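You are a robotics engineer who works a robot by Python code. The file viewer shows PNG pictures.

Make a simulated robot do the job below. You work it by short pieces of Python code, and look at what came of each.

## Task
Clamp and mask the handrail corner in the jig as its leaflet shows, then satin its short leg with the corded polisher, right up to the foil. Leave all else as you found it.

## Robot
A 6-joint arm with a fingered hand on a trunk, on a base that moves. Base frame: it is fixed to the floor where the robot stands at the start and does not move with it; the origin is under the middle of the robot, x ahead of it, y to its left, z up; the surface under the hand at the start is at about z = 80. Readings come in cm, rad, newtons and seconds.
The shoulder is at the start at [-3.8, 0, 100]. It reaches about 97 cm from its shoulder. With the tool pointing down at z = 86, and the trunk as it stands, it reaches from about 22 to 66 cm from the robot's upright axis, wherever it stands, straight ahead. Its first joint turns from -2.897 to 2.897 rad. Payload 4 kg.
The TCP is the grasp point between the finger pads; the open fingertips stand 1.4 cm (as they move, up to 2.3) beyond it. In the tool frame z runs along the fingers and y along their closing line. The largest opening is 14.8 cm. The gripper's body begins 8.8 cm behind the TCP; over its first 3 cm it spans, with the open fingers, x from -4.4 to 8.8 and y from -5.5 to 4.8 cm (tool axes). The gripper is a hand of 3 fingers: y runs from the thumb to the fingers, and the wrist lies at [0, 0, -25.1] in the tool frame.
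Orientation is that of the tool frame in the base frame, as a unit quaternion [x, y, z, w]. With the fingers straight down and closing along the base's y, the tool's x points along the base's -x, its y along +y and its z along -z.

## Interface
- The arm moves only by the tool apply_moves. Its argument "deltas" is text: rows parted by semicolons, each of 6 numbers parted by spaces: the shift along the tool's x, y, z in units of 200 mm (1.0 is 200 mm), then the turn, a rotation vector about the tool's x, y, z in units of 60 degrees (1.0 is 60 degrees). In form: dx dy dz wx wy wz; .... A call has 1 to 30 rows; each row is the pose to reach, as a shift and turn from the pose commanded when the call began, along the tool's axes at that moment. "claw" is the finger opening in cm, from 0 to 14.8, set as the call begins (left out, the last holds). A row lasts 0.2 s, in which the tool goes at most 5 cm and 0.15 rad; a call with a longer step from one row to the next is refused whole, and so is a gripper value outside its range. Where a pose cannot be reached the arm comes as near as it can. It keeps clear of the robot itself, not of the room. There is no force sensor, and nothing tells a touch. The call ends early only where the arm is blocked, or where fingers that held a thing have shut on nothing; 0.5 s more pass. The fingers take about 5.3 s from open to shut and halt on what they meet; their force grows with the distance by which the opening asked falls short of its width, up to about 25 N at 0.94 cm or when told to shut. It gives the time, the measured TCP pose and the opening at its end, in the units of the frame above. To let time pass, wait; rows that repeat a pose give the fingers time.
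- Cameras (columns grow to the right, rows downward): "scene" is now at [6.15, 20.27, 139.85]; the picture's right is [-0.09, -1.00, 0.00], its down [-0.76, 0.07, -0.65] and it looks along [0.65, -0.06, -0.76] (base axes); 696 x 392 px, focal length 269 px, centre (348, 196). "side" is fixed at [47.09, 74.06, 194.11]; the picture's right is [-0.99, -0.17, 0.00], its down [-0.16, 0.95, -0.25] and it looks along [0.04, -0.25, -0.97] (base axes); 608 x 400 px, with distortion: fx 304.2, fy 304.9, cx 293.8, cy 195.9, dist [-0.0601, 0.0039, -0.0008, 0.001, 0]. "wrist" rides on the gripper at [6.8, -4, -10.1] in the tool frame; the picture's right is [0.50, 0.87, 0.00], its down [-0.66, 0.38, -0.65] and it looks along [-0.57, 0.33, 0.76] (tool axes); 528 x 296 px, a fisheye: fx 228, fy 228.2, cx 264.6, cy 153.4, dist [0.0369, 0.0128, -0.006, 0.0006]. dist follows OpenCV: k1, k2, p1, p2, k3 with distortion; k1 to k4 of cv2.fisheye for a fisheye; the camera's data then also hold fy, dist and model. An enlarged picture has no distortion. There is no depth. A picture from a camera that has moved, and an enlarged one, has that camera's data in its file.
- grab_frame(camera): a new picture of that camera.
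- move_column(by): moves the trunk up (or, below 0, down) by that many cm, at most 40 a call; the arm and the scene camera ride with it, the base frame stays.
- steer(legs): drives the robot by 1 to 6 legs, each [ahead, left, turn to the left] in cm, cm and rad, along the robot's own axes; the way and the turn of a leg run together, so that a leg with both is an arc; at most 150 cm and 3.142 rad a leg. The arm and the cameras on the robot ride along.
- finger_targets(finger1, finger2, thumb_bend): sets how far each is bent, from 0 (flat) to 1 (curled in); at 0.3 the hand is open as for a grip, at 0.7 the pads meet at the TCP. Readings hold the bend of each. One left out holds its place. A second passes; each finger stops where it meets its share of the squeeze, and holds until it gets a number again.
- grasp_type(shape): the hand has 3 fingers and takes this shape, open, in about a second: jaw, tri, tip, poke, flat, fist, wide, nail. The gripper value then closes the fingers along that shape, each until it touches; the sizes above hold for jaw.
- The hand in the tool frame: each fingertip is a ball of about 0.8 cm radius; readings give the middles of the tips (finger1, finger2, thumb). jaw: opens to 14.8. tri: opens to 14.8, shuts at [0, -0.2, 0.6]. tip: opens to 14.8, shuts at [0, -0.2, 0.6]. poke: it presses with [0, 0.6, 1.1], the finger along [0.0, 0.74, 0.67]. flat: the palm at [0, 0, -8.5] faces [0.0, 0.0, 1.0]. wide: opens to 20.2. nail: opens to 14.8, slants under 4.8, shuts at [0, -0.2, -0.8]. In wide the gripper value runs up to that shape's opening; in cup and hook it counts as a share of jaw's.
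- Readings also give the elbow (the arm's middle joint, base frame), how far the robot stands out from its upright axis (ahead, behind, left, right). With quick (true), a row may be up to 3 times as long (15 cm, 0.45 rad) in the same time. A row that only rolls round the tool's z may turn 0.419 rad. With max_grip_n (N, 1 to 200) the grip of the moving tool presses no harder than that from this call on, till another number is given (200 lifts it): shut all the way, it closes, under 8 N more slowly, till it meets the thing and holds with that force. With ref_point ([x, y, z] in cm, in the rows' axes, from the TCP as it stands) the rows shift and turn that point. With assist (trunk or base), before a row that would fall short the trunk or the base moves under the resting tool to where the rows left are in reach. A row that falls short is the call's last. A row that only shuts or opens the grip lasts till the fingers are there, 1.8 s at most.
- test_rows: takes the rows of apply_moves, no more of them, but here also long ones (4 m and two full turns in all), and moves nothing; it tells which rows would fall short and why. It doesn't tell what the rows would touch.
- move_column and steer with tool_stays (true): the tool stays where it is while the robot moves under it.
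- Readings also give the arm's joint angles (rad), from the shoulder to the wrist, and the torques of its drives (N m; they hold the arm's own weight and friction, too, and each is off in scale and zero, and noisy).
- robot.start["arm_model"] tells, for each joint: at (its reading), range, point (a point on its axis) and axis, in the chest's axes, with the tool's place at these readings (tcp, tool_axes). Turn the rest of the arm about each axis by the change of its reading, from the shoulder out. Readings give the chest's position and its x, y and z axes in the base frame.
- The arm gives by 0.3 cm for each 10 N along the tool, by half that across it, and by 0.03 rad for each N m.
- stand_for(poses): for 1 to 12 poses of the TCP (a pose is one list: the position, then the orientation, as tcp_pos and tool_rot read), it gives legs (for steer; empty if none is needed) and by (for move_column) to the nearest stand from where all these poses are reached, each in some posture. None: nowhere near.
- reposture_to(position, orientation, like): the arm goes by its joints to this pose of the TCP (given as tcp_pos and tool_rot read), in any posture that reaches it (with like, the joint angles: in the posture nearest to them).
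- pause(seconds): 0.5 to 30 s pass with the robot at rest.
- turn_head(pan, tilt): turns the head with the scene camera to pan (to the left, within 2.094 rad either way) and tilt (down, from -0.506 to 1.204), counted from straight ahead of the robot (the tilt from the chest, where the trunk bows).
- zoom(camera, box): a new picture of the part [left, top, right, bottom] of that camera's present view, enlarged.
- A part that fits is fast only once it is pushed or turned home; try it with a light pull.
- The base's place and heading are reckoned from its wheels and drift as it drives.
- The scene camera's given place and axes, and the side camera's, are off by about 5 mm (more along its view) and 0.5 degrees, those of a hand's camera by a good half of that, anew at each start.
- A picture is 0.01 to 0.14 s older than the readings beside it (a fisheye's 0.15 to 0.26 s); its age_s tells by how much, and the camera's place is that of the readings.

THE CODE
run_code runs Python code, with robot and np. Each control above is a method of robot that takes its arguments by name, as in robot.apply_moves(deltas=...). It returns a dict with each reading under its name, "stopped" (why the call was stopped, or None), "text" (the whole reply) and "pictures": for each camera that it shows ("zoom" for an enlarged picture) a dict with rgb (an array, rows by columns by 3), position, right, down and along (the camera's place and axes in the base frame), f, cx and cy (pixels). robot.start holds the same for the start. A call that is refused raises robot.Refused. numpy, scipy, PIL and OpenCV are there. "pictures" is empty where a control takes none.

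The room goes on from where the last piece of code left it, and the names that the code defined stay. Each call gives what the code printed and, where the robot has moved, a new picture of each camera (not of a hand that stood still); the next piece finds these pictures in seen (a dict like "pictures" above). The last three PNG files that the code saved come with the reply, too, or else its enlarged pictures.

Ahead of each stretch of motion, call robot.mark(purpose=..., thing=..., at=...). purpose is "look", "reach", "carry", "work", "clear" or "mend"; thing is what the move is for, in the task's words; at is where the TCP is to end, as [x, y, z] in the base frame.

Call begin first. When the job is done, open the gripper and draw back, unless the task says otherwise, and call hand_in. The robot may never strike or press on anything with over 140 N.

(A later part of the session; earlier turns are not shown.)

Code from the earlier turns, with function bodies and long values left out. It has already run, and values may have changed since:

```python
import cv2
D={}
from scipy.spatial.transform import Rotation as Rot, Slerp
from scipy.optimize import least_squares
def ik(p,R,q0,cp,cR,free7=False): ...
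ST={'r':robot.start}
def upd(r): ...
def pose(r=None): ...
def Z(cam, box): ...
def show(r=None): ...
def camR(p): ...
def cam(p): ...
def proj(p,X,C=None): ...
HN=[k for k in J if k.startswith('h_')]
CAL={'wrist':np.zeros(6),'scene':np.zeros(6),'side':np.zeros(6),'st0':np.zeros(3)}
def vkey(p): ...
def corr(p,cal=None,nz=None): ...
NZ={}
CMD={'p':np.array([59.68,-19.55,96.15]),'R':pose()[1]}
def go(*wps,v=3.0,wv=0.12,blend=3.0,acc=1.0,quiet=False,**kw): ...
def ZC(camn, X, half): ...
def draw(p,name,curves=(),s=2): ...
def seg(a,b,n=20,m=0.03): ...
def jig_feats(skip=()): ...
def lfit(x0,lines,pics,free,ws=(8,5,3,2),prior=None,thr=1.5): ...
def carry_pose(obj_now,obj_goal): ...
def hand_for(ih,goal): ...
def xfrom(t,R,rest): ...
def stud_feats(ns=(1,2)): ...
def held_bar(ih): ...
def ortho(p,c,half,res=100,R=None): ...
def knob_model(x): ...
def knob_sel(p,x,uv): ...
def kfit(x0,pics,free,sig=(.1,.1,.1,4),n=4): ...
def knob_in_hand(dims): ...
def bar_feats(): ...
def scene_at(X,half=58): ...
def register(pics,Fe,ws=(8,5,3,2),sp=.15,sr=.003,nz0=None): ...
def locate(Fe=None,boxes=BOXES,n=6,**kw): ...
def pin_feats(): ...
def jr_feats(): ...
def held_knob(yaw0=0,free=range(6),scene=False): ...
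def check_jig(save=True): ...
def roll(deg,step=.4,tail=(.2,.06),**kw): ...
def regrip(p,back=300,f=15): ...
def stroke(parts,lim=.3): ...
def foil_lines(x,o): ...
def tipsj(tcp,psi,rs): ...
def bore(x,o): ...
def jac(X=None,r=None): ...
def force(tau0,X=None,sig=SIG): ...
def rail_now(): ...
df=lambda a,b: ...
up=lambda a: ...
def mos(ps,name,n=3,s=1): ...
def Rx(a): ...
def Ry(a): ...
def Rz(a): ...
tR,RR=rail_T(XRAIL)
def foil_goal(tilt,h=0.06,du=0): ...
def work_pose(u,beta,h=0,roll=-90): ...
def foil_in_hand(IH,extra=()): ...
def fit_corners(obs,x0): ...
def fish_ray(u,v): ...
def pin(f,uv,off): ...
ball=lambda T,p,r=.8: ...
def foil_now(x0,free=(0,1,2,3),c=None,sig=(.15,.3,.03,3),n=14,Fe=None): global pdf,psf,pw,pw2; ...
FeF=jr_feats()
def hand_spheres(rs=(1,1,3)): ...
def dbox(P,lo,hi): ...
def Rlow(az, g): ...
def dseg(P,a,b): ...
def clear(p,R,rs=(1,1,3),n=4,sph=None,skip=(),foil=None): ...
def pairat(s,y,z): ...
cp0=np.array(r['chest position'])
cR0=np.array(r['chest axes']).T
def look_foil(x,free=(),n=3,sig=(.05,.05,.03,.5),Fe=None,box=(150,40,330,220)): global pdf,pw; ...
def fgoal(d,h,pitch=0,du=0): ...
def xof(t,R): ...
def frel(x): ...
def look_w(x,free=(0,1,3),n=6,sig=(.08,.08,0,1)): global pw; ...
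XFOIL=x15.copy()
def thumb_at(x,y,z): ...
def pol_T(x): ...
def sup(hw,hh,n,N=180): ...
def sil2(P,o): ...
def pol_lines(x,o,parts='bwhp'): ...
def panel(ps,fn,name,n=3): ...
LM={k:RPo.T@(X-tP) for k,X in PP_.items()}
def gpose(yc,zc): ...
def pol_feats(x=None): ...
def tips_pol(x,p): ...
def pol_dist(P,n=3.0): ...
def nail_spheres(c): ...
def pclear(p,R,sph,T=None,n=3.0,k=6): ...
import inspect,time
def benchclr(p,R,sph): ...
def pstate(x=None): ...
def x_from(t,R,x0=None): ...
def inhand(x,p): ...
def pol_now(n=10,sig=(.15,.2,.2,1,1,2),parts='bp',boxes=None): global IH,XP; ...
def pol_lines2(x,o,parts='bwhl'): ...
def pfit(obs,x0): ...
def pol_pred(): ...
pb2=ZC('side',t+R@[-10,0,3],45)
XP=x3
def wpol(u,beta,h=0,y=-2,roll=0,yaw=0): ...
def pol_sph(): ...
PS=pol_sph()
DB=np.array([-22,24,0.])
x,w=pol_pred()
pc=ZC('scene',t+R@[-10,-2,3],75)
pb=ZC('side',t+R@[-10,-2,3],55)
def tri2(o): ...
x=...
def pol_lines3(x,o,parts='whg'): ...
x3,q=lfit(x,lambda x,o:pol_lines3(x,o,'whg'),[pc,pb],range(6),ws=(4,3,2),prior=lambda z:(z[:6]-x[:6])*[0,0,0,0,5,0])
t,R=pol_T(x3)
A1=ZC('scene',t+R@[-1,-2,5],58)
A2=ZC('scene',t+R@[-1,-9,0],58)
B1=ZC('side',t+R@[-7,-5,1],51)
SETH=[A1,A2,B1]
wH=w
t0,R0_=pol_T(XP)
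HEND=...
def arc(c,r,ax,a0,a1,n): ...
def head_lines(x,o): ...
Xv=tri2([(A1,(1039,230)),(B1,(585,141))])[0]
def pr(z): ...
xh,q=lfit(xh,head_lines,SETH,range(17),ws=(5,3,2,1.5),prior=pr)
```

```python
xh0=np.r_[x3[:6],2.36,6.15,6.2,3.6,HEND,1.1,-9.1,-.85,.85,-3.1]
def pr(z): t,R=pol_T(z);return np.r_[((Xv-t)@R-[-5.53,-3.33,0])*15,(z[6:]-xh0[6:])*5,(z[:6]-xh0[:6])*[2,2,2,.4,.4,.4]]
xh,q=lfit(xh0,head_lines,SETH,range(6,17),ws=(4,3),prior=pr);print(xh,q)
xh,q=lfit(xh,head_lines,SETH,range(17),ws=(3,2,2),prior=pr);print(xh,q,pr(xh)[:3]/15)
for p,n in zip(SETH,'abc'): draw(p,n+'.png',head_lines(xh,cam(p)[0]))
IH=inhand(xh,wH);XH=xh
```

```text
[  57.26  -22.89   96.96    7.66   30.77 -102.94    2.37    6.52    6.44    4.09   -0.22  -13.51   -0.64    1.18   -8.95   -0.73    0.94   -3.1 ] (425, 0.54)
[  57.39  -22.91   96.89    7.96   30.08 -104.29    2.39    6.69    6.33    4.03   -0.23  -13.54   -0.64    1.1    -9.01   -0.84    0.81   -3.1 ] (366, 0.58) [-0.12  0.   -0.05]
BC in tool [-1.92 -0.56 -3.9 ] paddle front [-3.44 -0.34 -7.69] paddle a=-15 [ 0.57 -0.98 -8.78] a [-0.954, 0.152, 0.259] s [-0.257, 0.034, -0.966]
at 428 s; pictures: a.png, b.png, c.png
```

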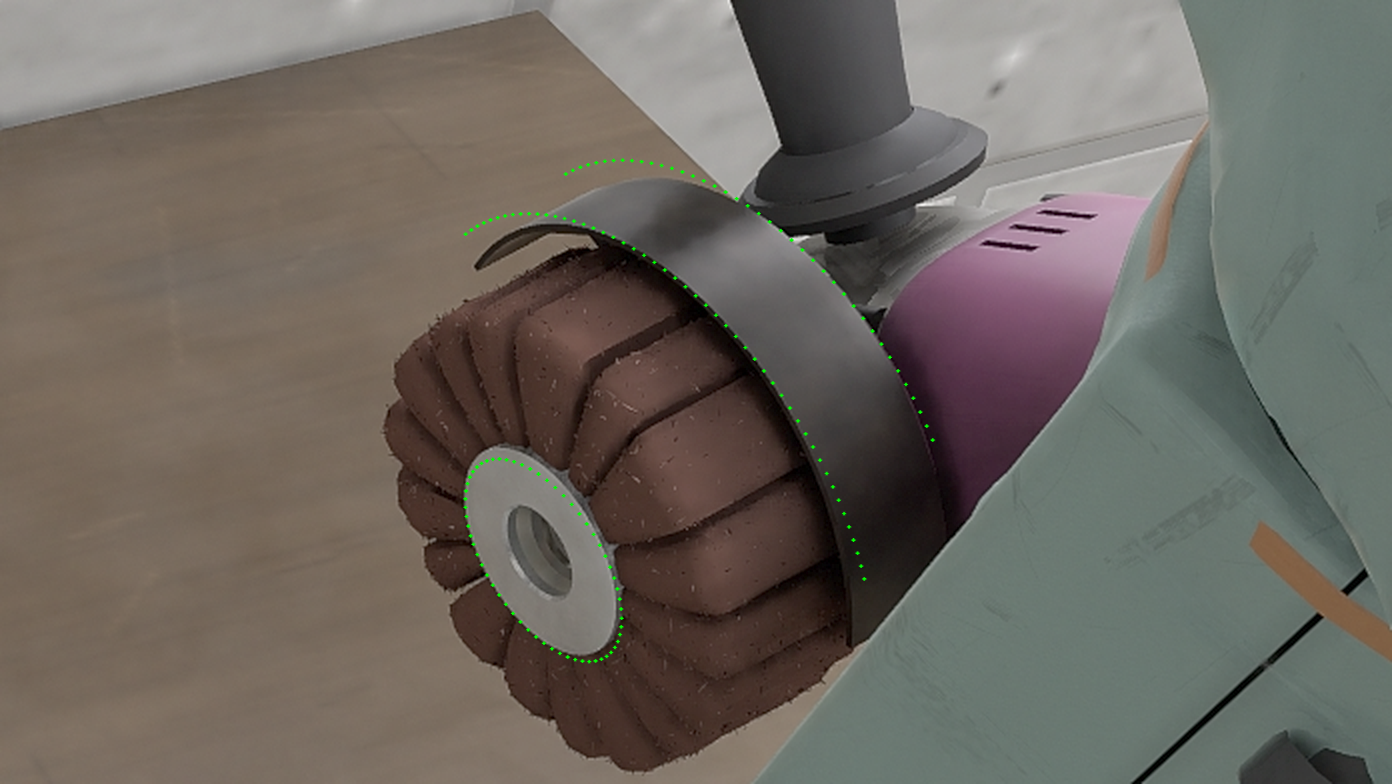

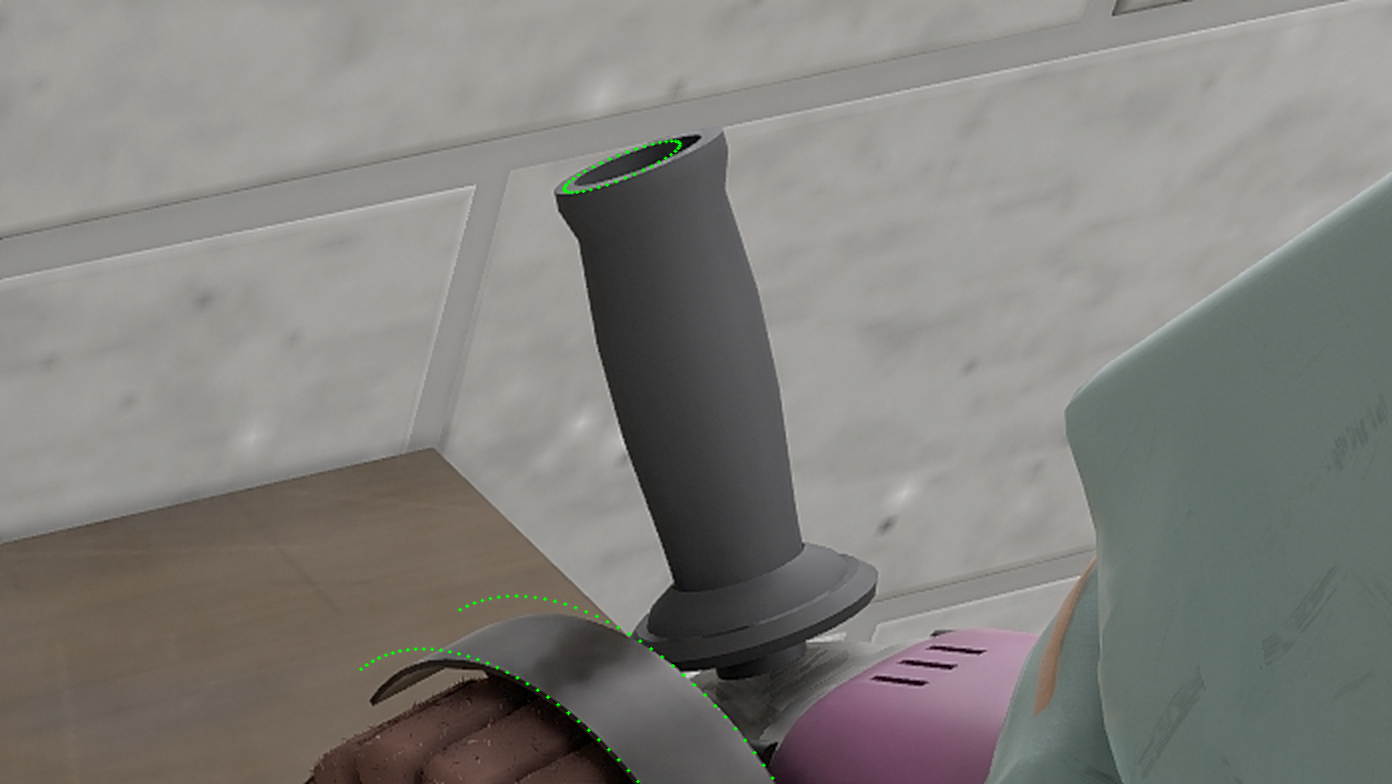

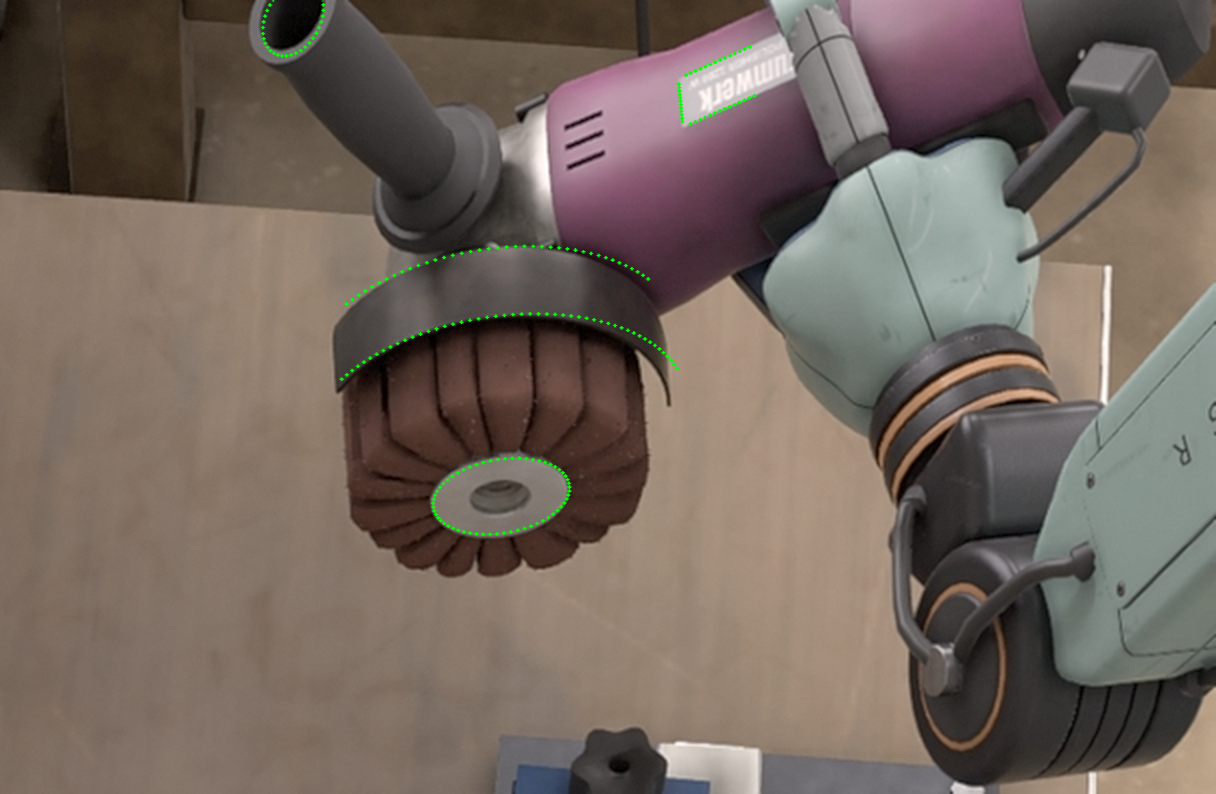

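```python
t,R=pol_T(x3)
PT={'hub':[(A1,(543,550)),(B1,(500,495))],'hend':[(A2,(637,161)),(B1,(292,14))],'vent':[(A1,(1039,230)),(B1,(585,141))],'gH':[(A1,(852,646)),(B1,(669,405))],'gE':[(A1,(477,268)),(B1,(338,391))]}
Xw={k:tri2(o)[0] for k,o in PT.items()}
def f(y):
    x=x3.copy();x[:6]=y;t,R=pol_T(x);return np.r_[((Xw['hub']-t)@R-[0,0,8.7])*20,((Xw['vent']-t)@R-[-5.54,-3.35,0])*15,((Xw['gH']-t)@R-LM['gHi'])*5,(y[3:]-x3[3:6])*1.5]
x4=x3.copy();x4[:6]=least_squares(f,x3[:6]).x;t,R=pol_T(x4);print(x4[:6])
for k in Xw: LM[k]=(Xw[k]-t)@R;print(k,LM[k])
for k,uv in (('nF1',(679,78)),('nF2',(682,127))):
    c,Rc=cam(B1);d=Rc@np.array([(uv[0]/2-B1['cx'])/B1['f'],(uv[1]/2-B1['cy'])/B1['f'],1]);c=(c-t)@R;d=d@R;LM[k]=c+d*(-3.1-c[1])/d[1];print(k,LM[k])
XP=x4;IH=inhand(XP,wH)
g=wpol(-11,25,h=7);pn,Rn=carry_pose((t,R),(g[0]-DB,g[1]));print(pn,Rn[:,2],ik(pn,Rn,ST['r']['joint angles'],cp0,cR0))
for u,h in ((-12,-1),(-3.7,-1)):
    g=wpol(u,25,h=h);p2,R2=carry_pose((t,R),g);print(p2,(p2-25.1*R2[:,2]),ik(p2,R2,ST['r']['joint angles'],cp0+DB,cR0),clear(p2,R2,sph=nail_spheres(4.78),n=3),clear(*wpol(u,25),sph=PS,n=5))
```

```text
[  57.26  -22.93   96.91    7.42   30.5  -102.76]
hub [ 0.  -0.   8.7]
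hend [ -0.19 -13.53  -0.54]
vent [-5.56 -3.33  0.01]
gH [-5.52  2.53  6.21]
gE [ 3.56 -4.9   6.11]
nF1 [-8.93 -3.1  -0.82]
nF2 [-8.91 -3.1   0.86]
BC in tool [-1.83 -0.62 -4.  ] paddle front [-3.39 -0.52 -7.78] paddle a=-15 [ 0.6 -1.2 -8.9] a [-0.951, 0.161, 0.265] s [-0.268, 0.004, -0.963]
[ 47.33 -28.69 101.52] [ 0.37 -0.92 -0.12] (array([ 0.14,  0.19,  0.  ,  2.26, -1.97,  1.2 , -0.69]), np.float64(5.1129291059684484e-14))
[24.34 -4.8  93.52] [15.15 18.35 96.63] (array([ 0.14,  0.39,  0.  ,  2.3 , -2.04,  1.3 , -0.46]), np.float64(1.6414519996557468e-11)) [(8.34, 'short', 'f21'), (8.94, 'bench', 'f21'), (9.83, 'plate', 'f21')] [(-0.0, 'short', 'wheel'), (1.49, 'pinL2', 'wheel'), (4.0, 'plate', 'wheel'), (4.23, 'long', 'wheel'), (5.22, 'bench', 'wheel')]
[32.59 -3.9  93.52] [23.4  19.25 96.63] (array([ 0.1 ,  0.49,  0.  ,  2.03, -1.95,  1.25, -0.63]), np.float64(1.274834233351962e-13)) [(4.24, 'short', 'f21'), (7.55, 'plate', 'f21'), (7.85, 'long', 'f21')] [(-0.0, 'long', 'wheel'), (-0.0, 'short', 'wheel'), (1.21, 'knob1', 'pbody'), (1.69, 'bar1', 'pbody'), (1.83, 'pinL2', 'wheel')]
at 428 s; pictures: none, as the robot has not moved
```

```python
g=wpol(-11,26,h=7,roll=-3);pn,Rn=carry_pose((t,R),(g[0]-DB,g[1]))
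robot.mark(purpose='carry',thing='corded polisher',at=(pn+DB).round(1).tolist())
go((pn,Rn),v=1.5,wv=.06,acc=.4)
def chest(r=None): r=r or ST['r'];return np.array(r['chest position']),np.array(r['chest axes']).T
def base(r=None): r=r or ST['r'];b=r['robot x, y, heading'];return np.array([b[0],b[1],0.]),Rz(np.degrees(b[2]))
b0=base();CM0=(CMD['p'].copy(),CMD['R'].copy())
r=upd(robot.steer(legs=[[-22,24,0]]));print(r['stopped'],r['robot x, y, heading']);show()
b1=base();Q=b1[1]@b0[1].T;CMD['p']=b1[0]+Q@(CM0[0]-b0[0]);CMD['R']=Q@CM0[1]
print('meas-cmd',pose()[0]-CMD['p'],Rot.from_matrix(pose()[1]@CMD['R'].T).as_rotvec().round(4).tolist())
x,w=pol_pred();t,R=pol_T(x)
pc=ZC('scene',t+R@[0,0,3],120);pb=ZC('side',t+R@[-3,0,3],75)
mk=lambda x:[pol_T(x)[0]+np.array([LM[k] for k in ('hub','hend','vent','gH','gE','nF1','nF2')])@pol_T(x)[1].T]
draw(pc,'a.png',pol_lines(x,cam(pc)[0],'h')+mk(x));draw(pb,'b.png',pol_lines(x,cam(pb)[0],'h')+mk(x))
```

```text
t 431.0 tcp [ 47.46 -28.47 102.4 ] yaw -255.01 zax [0.3631, -0.9312, -0.0328] w 0.81 stopped None
  q [0.129, 0.227, 0.0, 2.267, -2.005, 1.312, -0.682] tau [3.03, -28.74, -0.49, -12.14, -1.85, 5.11, 1.56] 
  bend [0.75, 0.71, 0.59] tips [[0.5, 0.43, -0.76], [-0.45, 2.26, -0.87], [0.05, -1.87, -0.54]] chest [-1.64, -0.53, 100.57]
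  meas-cmd [ 0.08 -0.02  0.12] [-0.0463, -0.0062, -0.0018]
None [-16.99, 23.25, -0.0]
t 434.3 tcp [ 25.43  -4.89 102.4 ] yaw -264.79 zax [0.3575, -0.9304, -0.0809] w 0.81 stopped None
  q [0.131, 0.199, 0.0, 2.262, -1.976, 1.255, -0.712] tau [2.46, -28.35, -0.43, -12.15, -1.93, 5.07, 1.53] 
  bend [0.75, 0.71, 0.59] tips [[0.5, 0.43, -0.76], [-0.45, 2.26, -0.87], [0.05, -1.87, -0.54]] chest [-23.58, 23.2, 100.66]
meas-cmd [-0.14 -0.35  0.12] [0.0022, 0.002, -0.0103]
at 437 s; pictures: scene, wrist, side, a.png, b.png
```

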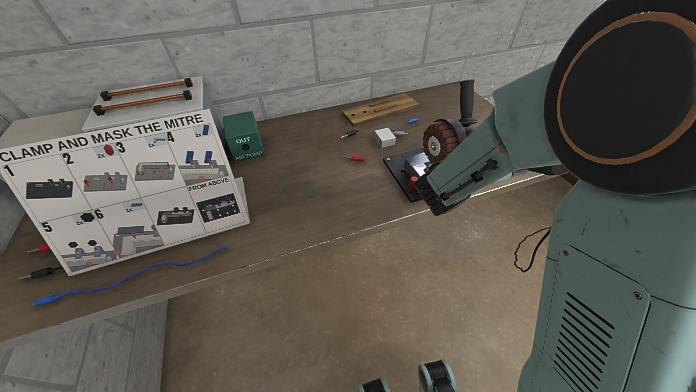

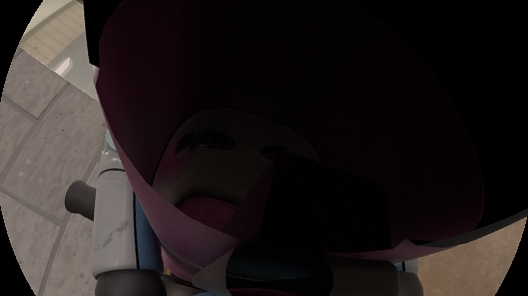

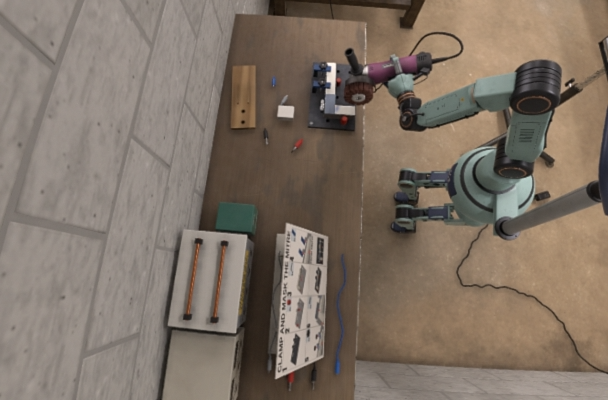

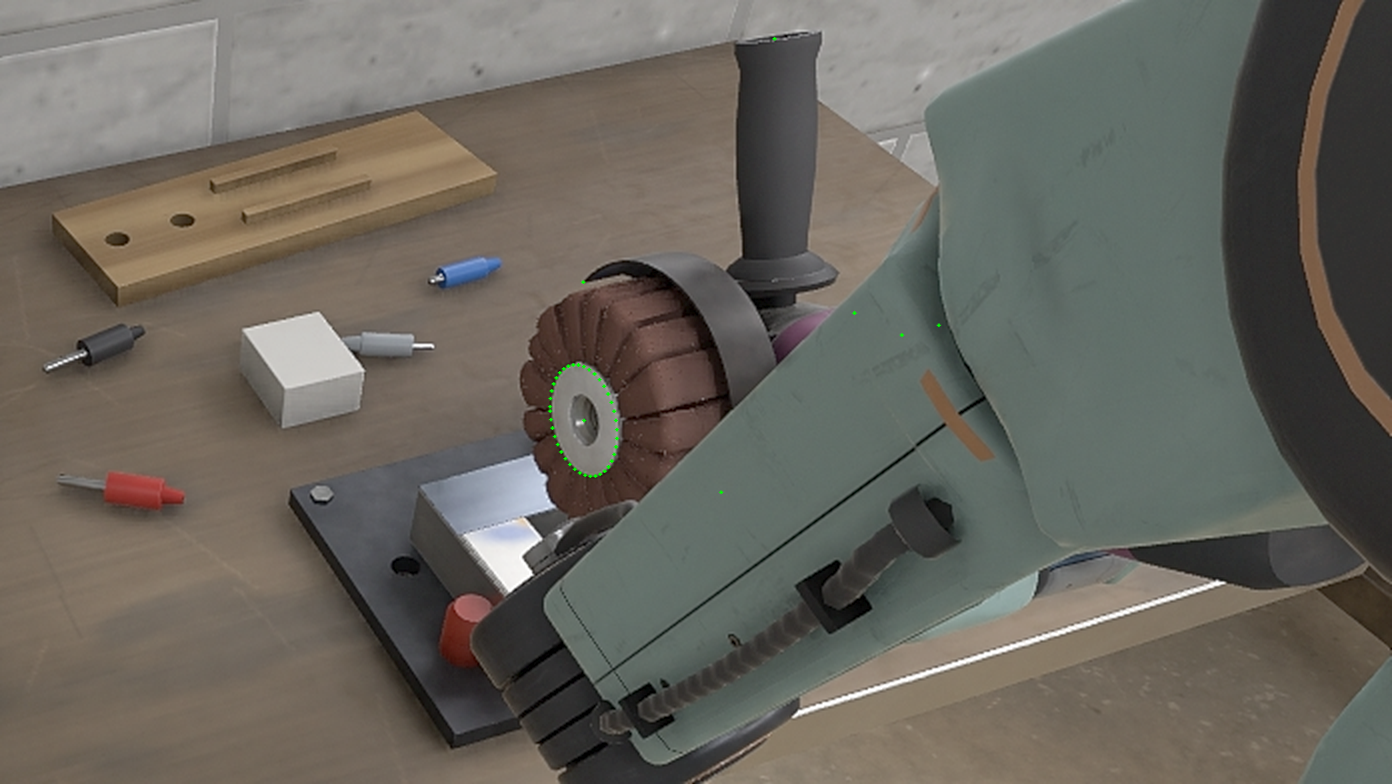

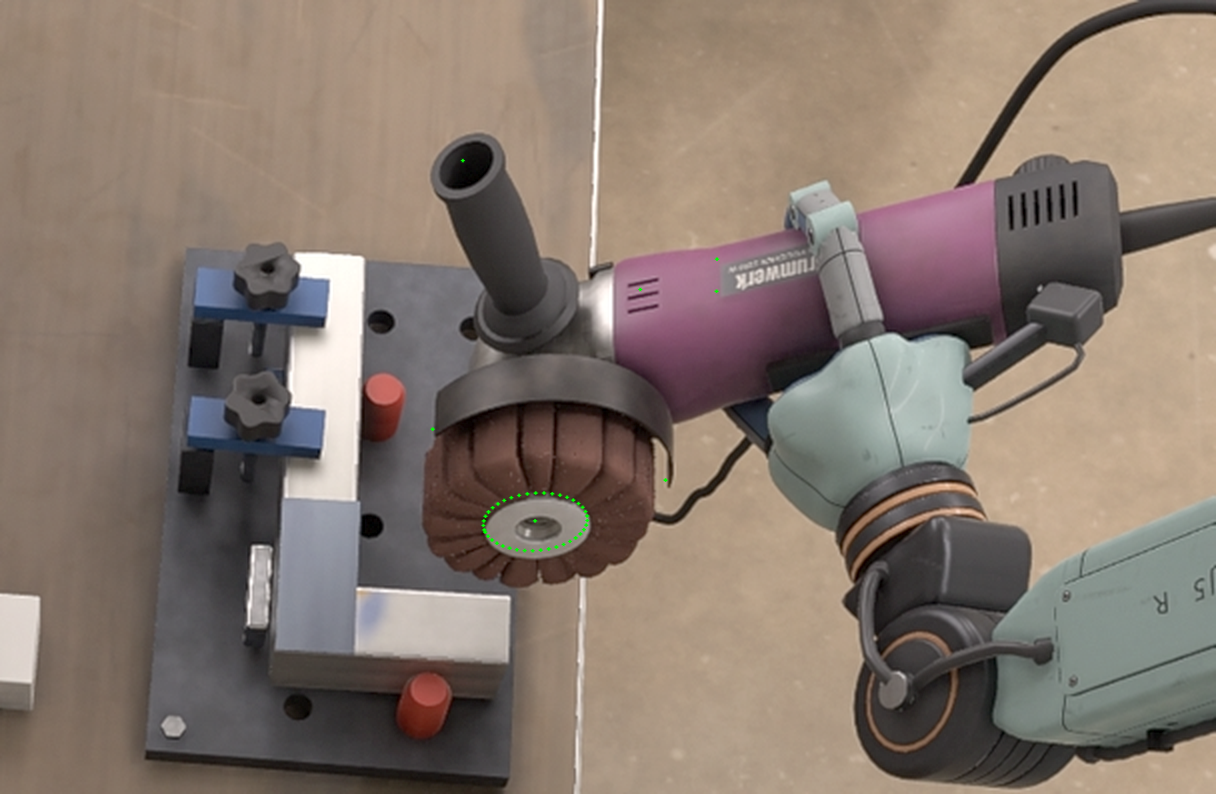

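```python
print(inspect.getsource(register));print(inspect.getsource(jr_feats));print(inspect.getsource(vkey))
J1=ZC('scene',tR+RR@[-3,0,2],58);A1=ZC('scene',t+R@[0,-4.2,4],80);B1=ZC('side',t+R@[-7,-1.5,3],56)
def jig_curves(): return [F[1] for F in jr_feats()]
draw(J1,'a.png',jig_curves());draw(A1,'b.png',mk(x));draw(B1,'c.png',mk(x)+jig_curves())
```

```text
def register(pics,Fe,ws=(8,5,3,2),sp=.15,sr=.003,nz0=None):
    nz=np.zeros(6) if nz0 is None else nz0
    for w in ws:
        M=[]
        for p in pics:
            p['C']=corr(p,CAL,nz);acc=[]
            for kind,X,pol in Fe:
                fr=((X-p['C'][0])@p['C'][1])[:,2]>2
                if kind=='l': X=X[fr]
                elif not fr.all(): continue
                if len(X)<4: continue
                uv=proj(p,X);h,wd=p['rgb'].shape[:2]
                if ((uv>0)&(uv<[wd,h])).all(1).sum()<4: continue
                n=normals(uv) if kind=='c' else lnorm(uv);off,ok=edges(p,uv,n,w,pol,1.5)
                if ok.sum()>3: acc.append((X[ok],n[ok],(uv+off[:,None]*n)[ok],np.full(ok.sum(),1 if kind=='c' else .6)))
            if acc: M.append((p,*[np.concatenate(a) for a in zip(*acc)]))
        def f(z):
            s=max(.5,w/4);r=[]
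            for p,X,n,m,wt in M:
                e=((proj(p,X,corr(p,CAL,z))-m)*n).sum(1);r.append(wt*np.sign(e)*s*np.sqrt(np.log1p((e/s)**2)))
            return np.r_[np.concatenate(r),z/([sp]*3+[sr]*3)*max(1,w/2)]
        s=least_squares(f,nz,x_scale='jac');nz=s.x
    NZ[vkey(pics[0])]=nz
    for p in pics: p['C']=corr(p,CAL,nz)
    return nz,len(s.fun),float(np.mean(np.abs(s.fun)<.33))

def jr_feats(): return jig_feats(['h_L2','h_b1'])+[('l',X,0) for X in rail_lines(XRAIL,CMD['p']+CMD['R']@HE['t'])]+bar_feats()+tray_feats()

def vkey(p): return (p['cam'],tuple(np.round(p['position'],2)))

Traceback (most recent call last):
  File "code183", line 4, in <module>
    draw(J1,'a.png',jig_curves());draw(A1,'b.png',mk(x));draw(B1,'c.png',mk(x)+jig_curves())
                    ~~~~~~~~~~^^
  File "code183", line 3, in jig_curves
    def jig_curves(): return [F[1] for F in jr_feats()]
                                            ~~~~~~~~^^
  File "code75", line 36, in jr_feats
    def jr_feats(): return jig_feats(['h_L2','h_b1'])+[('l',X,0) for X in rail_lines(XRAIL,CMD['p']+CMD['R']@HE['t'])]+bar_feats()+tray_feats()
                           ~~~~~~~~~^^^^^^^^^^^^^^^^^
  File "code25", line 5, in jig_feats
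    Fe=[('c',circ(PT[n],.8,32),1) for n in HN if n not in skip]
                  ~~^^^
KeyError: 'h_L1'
at 442 s; pictures: 1497_zoom.png, 1499_zoom.png, 1501_zoom.png
```

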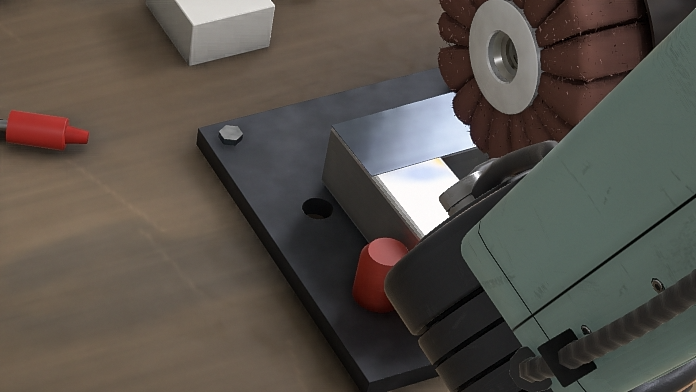

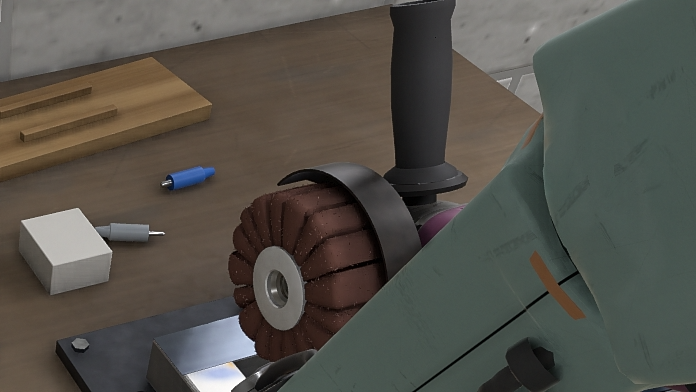

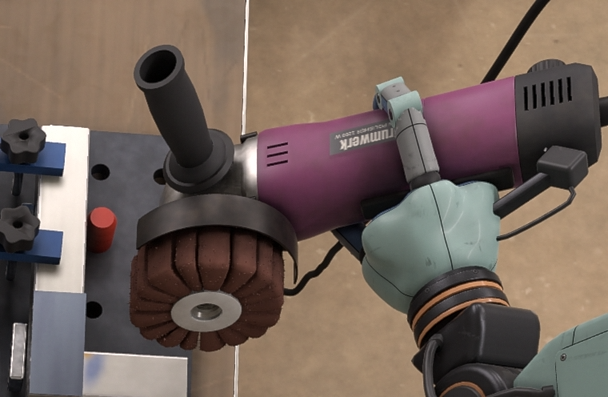

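```python
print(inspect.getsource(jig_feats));print(HN)
import types
for k,v in list(globals().items()):
    if isinstance(v,dict) and 'h_L1' in v: print('dict',k,{a:v[a] for a in list(v)[:3]} if len(str(v))<3000 else list(v))
    if isinstance(v,list) and len(v)>5 and isinstance(v[0],tuple) and isinstance(v[0][0],str) and v[0][0] in ('c','l'): print('list',k,len(v),[ (a[0],a[1].mean(0).round(2).tolist()) for a in v])
new={'PT','A1','A2','B1','J1','G','f','g','w','Q','base','chest','PB','PS','DB','WC','IH','XH','arc','mk','pr','Xw','Xv','path','wps','pa','pb','pc','ps','pw','b0','b1','am','qn','ph','pn','Rn','R0_','t0','LIFT','im','pstate','x_from','inhand','pfit'}
for k,v in list(globals().items()):
    if isinstance(v,types.FunctionType) and v.__code__.co_filename.startswith('code') and int(v.__code__.co_filename[4:])<160:
        import dis
        def gl(c): return {i.argval for i in dis.get_instructions(c) if i.opname=='LOAD_GLOBAL'}|set().union(*[gl(a) for a in c.co_consts if isinstance(a,types.CodeType)])
        u=gl(v.__code__)&new
        if u: print(k,u)
```

```text
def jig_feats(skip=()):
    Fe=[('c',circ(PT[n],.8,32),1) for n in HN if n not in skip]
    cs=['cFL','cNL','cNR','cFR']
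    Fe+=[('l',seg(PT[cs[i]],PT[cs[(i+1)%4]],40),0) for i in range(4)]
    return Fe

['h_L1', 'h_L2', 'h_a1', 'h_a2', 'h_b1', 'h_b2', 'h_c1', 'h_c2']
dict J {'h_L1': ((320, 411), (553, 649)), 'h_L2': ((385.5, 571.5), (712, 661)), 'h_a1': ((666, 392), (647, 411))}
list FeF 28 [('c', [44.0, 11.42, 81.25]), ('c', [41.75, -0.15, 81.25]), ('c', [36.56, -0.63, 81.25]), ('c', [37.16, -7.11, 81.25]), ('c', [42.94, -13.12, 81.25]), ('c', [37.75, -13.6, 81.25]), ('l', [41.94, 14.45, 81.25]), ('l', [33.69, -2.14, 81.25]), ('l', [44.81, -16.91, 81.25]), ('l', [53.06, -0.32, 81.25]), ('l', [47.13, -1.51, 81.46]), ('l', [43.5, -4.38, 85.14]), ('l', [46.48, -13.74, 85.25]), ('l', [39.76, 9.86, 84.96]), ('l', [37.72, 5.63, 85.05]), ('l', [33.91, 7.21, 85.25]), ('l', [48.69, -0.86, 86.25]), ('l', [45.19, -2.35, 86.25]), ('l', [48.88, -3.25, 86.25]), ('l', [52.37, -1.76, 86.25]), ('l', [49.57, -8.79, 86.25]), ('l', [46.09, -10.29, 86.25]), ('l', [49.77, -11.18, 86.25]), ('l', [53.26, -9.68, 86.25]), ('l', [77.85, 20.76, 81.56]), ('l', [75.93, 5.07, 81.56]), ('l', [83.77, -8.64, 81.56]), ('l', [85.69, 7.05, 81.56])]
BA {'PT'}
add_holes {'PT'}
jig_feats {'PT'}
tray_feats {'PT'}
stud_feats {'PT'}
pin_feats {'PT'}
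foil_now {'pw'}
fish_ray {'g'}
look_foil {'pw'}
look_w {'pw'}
at 442 s; pictures: none, as the robot has not moved
```

```python
FEF=list(FeF)
def jig_feats(skip=()): return FEF[:10]
def tray_feats(): return FEF[24:28]
def rail_top():
    P=[(0,0),(-12.2,0),(-12.2,-4),(-4,-4)];return [tR+seg(np.r_[P[i],4.],np.r_[P[i+1],4.],30)@RR.T for i in range(3)]
def scene_reg(pics,nz0=None):
    o=cam(pics[0])[0];Fe=[FEF[0],FEF[6],('l',FEF[9][1][-14:],0)]+FEF[24:28]+[('l',tR+seg(np.array(a,float),np.array(b,float),30)@RR.T,0) for a,b in (((0,-.3,4.02),(0,-5,4.02)),)]
    return register(pics,Fe,sp=.3,sr=.005,nz0=nz0)
print(scene_reg([J1,A1,pc]))
draw(J1,'a.png',[F[1] for F in FEF[:10]]+rail_top()+foil_lines(XFOIL,cam(J1)[0]));draw(A1,'b.png',mk(x)+[F[1] for F in FEF[24:]]);draw(B1,'c.png',mk(x)+[F[1] for F in FEF[:10]]+rail_top())
```

```text
(array([-0.14,  0.5 ,  0.33,  0.  ,  0.  , -0.  ]), 547, 0.9561243144424132)
at 442 s; pictures: a.png, b.png, c.png
```

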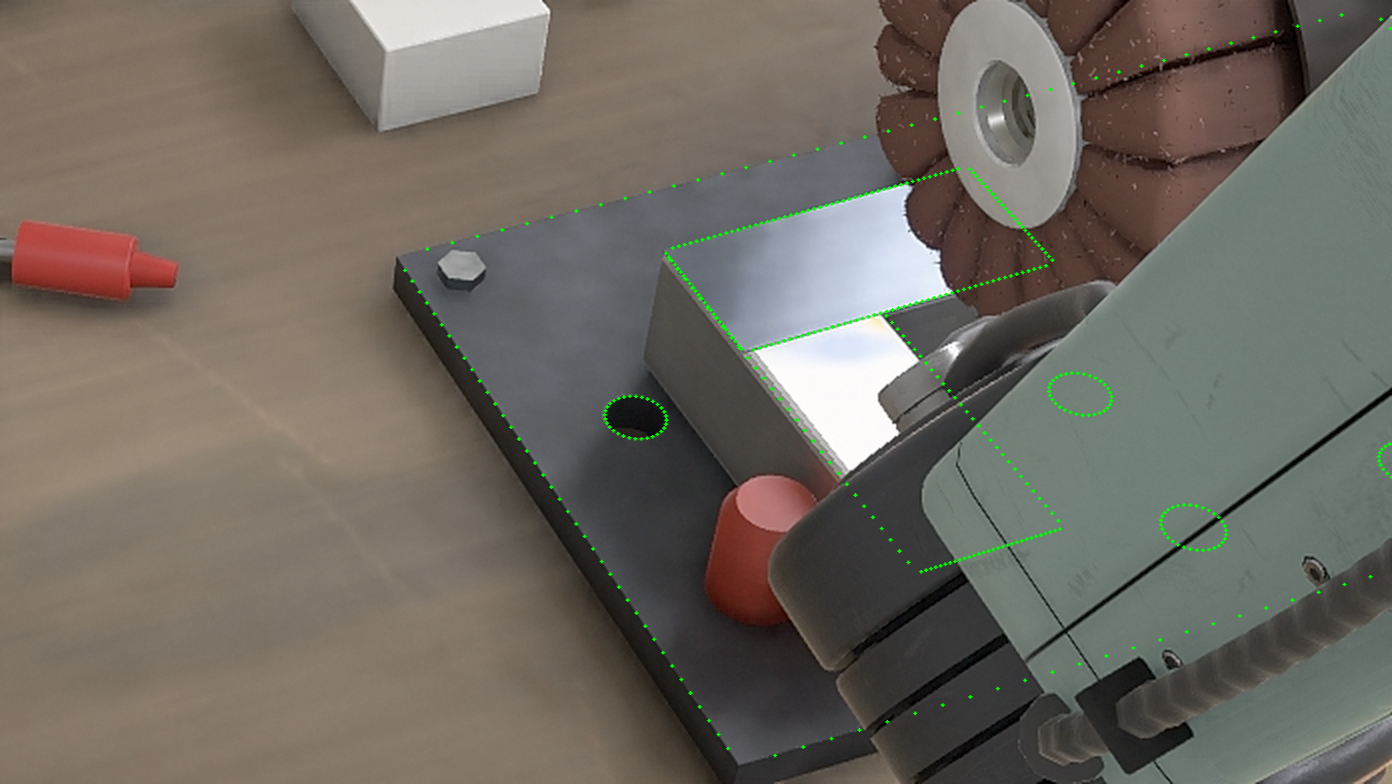

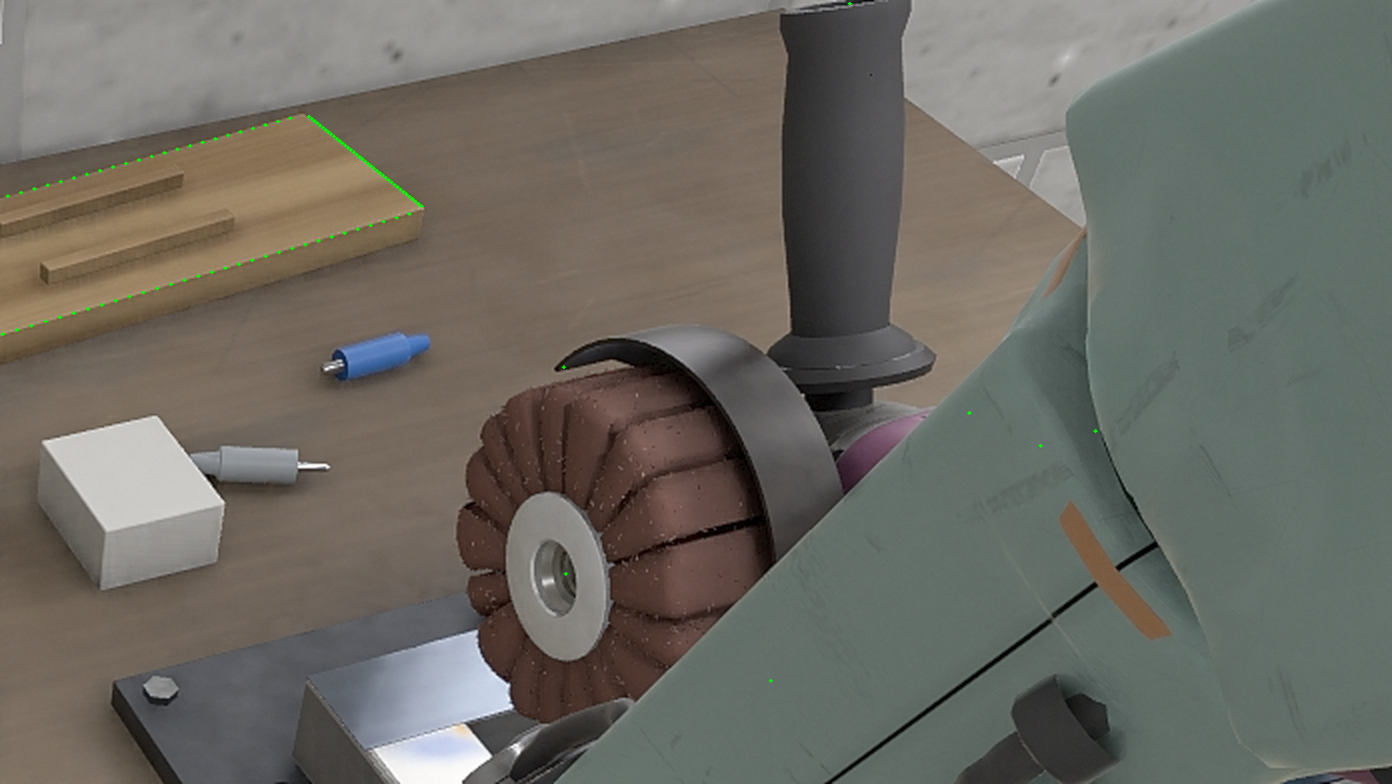

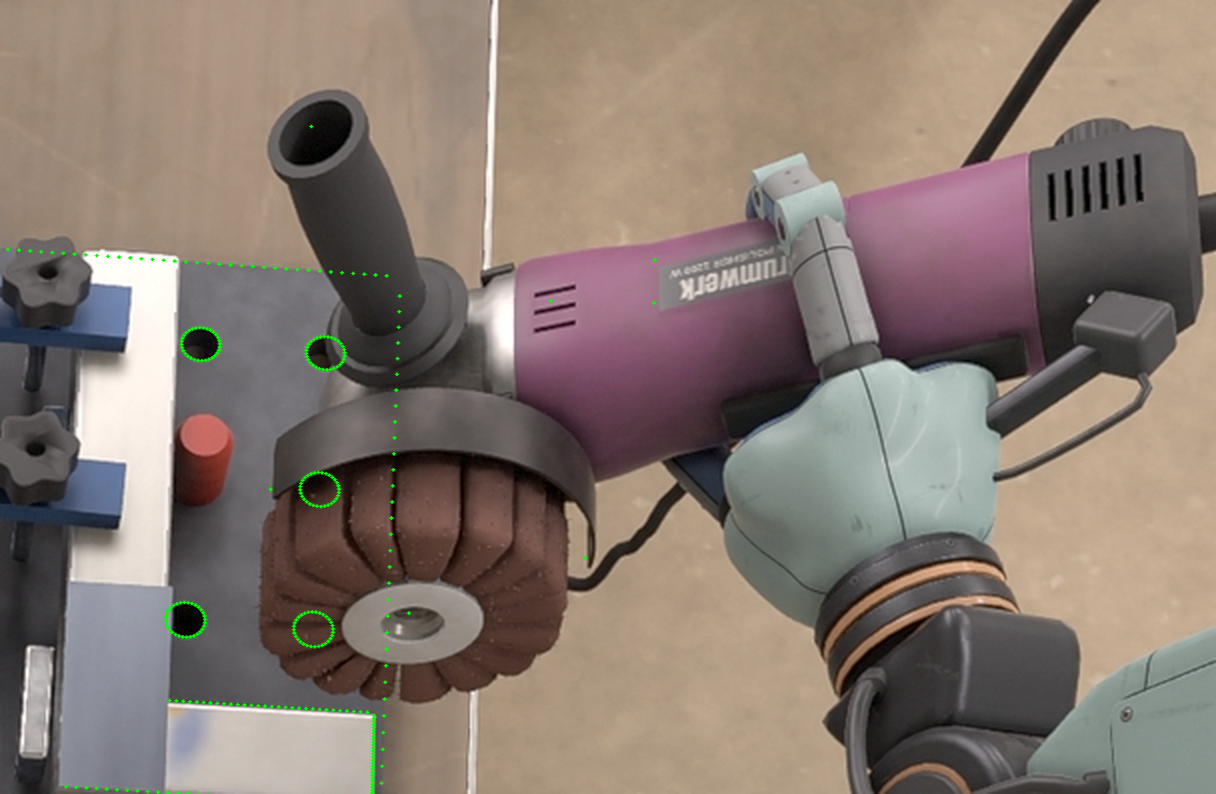

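```python
NZS=NZ[vkey(J1)].copy()
obs=[(A1,'hub',(555,577)),(A1,'gE',(556,370)),(A1,'hend',(846,6)),(J1,'hub',(1007,113)),(B1,'hub',(412,624)),(B1,'hend',(317,134)),(B1,'vent',(554,308)),(B1,'gH',(591,566)),(B1,'gE',(276,498)),(B1,'nF1',(660,265)),(B1,'nF2',(661,310))]
XP=pfit(obs,x)
def wrel(x,pr=True):
    t,R=pol_T(x);c=(t+R@[0,0,6.68]-tR)@RR;s=RR.T@R[:,2];a=RR.T@R[:,0]
    o=dict(u=c[0],y=c[1],h=c[2]-9.26,roll=np.degrees(np.arcsin(s[2])),yaw=np.degrees(np.arctan2(-s[0],s[1])),beta=np.degrees(np.arcsin(-a[2])))
    if pr: print('wheel',{k:round(float(v),2) for k,v in o.items()})
    return o
wrel(XP);t,R=pol_T(XP)
c,Rc=cam(B1);d=Rc@np.array([(1096/2-B1['cx'])/B1['f'],(187/2-B1['cy'])/B1['f'],1]);c=(c-t)@R;d=d@R;LM['rv']=c+d*(-3.1-c[1])/d[1];print(LM['rv'])
LM['name']=np.array([-10.2,-3.1,0]);LM['flange']=np.array([-.3,-4.6,-.2])
A0=ZC('scene',t+R@[0,-5.5,4],90);A0['C']=corr(A0,CAL,NZS)
REF=dict(x=XP.copy(),scene=A0,side=B1)
TRK={'scene':[('hub',2.6,(0,0,1)),('hend',1.7,None),('flange',1.9,None)],'side':[('hub',2.7,(0,0,1)),('hend',1.4,(0,1,0)),('vent',1.2,(0,1,0)),('name',1.5,(0,1,0)),('rv',1.6,(0,1,0))]}
def patch(p,x,k,half,nrm,cref,step=.05):
    t,R=pol_T(x);n=np.array(nrm,float) if nrm is not None else cref-LM[k];n=n/np.linalg.norm(n);e1=np.cross(n,[0,1,0] if abs(n[1])<.9 else [0,0,1]);e1/=np.linalg.norm(e1);e2=np.cross(n,e1)
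    m=int(round(half/step));g_=np.arange(-m,m+1)*step;U,V=np.meshgrid(g_,g_);X=LM[k]+U[...,None]*e1+V[...,None]*e2
    uv=(proj(p,t+X.reshape(-1,3)@R.T)-.5).reshape(len(g_),len(g_),2).astype(np.float32);im=p['rgb'].astype(np.float32)
    if k=='hub': im=np.clip((im[...,2]+1)/(im[...,0]+1),.68,.9)
    else: im=im.mean(2)
    return cv2.remap(im,uv[...,0],uv[...,1],cv2.INTER_LINEAR,borderMode=cv2.BORDER_REPLICATE),e1,e2
def track(pics,x,srs=(2.0,.5,.3),verbose=False):
    x=x.copy();xp=x.copy()
    for sr in srs:
        ob=[]
        for p in pics:
            pr_=REF[p['cam']];t0,R0=pol_T(REF['x']);cref=(cam(pr_)[0]-t0)@R0
            for k,half,nrm in TRK[p['cam']]:
                T_,e1,e2=patch(pr_,REF['x'],k,half,nrm,cref);I,_,_=patch(p,x,k,half+sr,nrm,cref);M=cv2.matchTemplate(I,T_,cv2.TM_CCOEFF_NORMED)
                j,i=np.unravel_index(M.argmax(),M.shape);m=(M.shape[0]-1)/2
                if M.max()<.7 or not(0<i<M.shape[1]-1 and 0<j<M.shape[0]-1): continue
                sub=lambda a,b,c:.5*(a-c)/(a-2*b+c)
                d=((i+sub(*M[j,i-1:i+2])-m)*e1+(j+sub(*M[j-1:j+2,i])-m)*e2)*.05;t,R=pol_T(x);ob.append((p,k,proj(p,(t+R@(LM[k]+d))[None])[0],round(float(M.max()),2)))
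        def f(y):
            z=x.copy();z[:6]=y;t,R=pol_T(z);return np.r_[np.concatenate([proj(p,(t+R@LM[k])[None])[0]-uv for p,k,uv,_ in ob]),(y-xp[:6])*[.3,.3,.3,.05,.05,.05]]
        s=least_squares(f,x[:6],loss='soft_l1');x[:6]=s.x
    print('track',[(p['cam'][:2],k,m) for p,k,_,m in ob] if verbose else len(ob),'res',np.abs(s.fun[:-6]).max().round(2));return x
wrel(track([pc,pb],x,verbose=True))
tauH=np.array(ST['r']['joint torques']);print(tauH,jac(t+R@[0,0,6.68]+[0,0,-5.26]).round(3)[:3])
```

```text
res 1.42
wheel {'u': -11.17, 'y': -1.75, 'h': 7.57, 'roll': 0.69, 'yaw': 0.18, 'beta': 25.8}
[-22.31  -3.1    0.1 ]
track [('sc', 'hub', 0.97), ('sc', 'hend', 0.99), ('sc', 'flange', 0.99), ('si', 'hub', 0.98), ('si', 'hend', 1.0), ('si', 'vent', 0.98), ('si', 'name', 0.98), ('si', 'rv', 0.98)] res 0.04
wheel {'u': -11.18, 'y': -1.74, 'h': 7.58, 'roll': 0.7, 'yaw': 0.17, 'beta': 25.79}
[  2.46 -28.35  -0.43 -12.15  -1.93   5.07   1.53] [[-0.15 -0.08 -0.   -0.4  -0.09 -0.01  0.1 ]
 [-0.56 -0.01  0.    0.04 -0.11 -0.18  0.03]
 [ 0.03 -0.57 -0.   -0.39 -0.03  0.15  0.13]]
at 445 s; pictures: 1503_zoom.png
```

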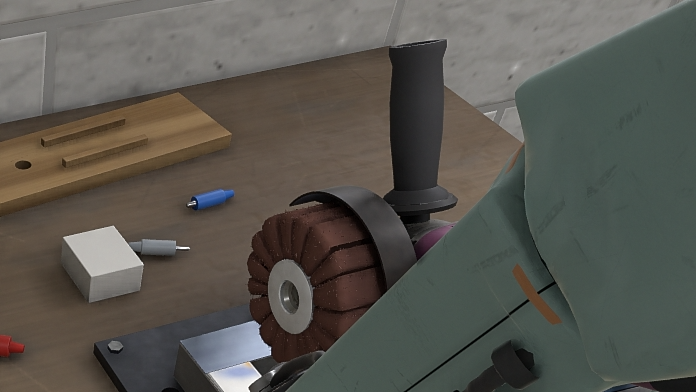

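```python
D['sat0']=ZC('side',tR+RR@[-7,-2,4],51)
CPose=dict(x=pol_T(XP),cmd=(CMD['p'].copy(),CMD['R'].copy()))
def wcmd(u,h,y=-2,roll=0,yaw=0,beta=26):
    (t,R),(t2,R2)=CPose['x'],wpol(u,beta,h,y,roll,yaw);Q=R2@R.T;return t2+Q@(CPose['cmd'][0]-t),Q@CPose['cmd'][1]
def xcmd():
    Q=CMD['R']@CPose['cmd'][1].T;return x_from(CMD['p']+Q@(CPose['x'][0]-CPose['cmd'][0]),Q@CPose['x'][1])
GS={c:robot.grab_frame(camera=c)['pictures'][c] for c in ('scene','side')}
def ZQ(camn,X,half):
    g_=GS[camn];d=(np.array(X)-np.array(g_['position']))@camR(g_);u,v=g_['cx']+g_['f']*d[0]/d[2],g_['cy']+g_['f']*d[1]/d[2];h,w=g_['rgb'].shape[:2];hv=half*h/w
    u=np.clip(u,half,w-half);v=np.clip(v,hv,h-hv);p=Z(camn,[u-half,v-hv,u+half,v+hv]);p['C']=corr(p,CAL,NZS if camn=='scene' else None);return p
def snap():
    t,R=pol_T(xcmd());return [ZQ('side',t+R@[-7,0,4],62),ZQ('scene',t+R@[0,-4.5,9],95)]
def meas(pics,x0,up=0):
    o=scene_reg([pics[1]],nz0=NZS.copy());x0=x0.copy();x0[2]+=up;x=track(pics,x0);print('  reg',o[1:]);wrel(x);return x
robot.mark(purpose='work',thing="handrail corner's short leg",at=wcmd(-11.8,.8,roll=-2)[0].round(1).tolist())
go(wcmd(-11.8,.8,roll=-2),v=1.2,wv=.05,acc=.3)
tauH=np.array(ST['r']['joint torques'])
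P0=snap();XP=meas(P0,xcmd())
draw(P0[0],'a.png',mk(XP));draw(P0[1],'b.png',mk(XP))
```

```text
t 451.2 tcp [24.83 -4.97 96.03] yaw -256.29 zax [0.3583, -0.9328, -0.0385] w 0.81 stopped None
  q [0.127, 0.384, 0.0, 2.288, -2.037, 1.384, -0.525] tau [3.41, -29.36, -0.56, -9.76, -1.18, 5.58, 1.64] 
  bend [0.75, 0.71, 0.59] tips [[0.5, 0.43, -0.76], [-0.45, 2.26, -0.87], [0.05, -1.87, -0.54]] chest [-23.59, 23.2, 100.66]
  meas-cmd [-0.1  -0.35 -0.02] [0.0047, 0.0006, -0.0065]
track 7 res 0.45
  reg (248, 0.9596774193548387)
wheel {'u': -11.89, 'y': -1.88, 'h': 0.84, 'roll': -1.77, 'yaw': 0.34, 'beta': 25.86}
at 453 s; pictures: scene, wrist, side, a.png, b.png
```

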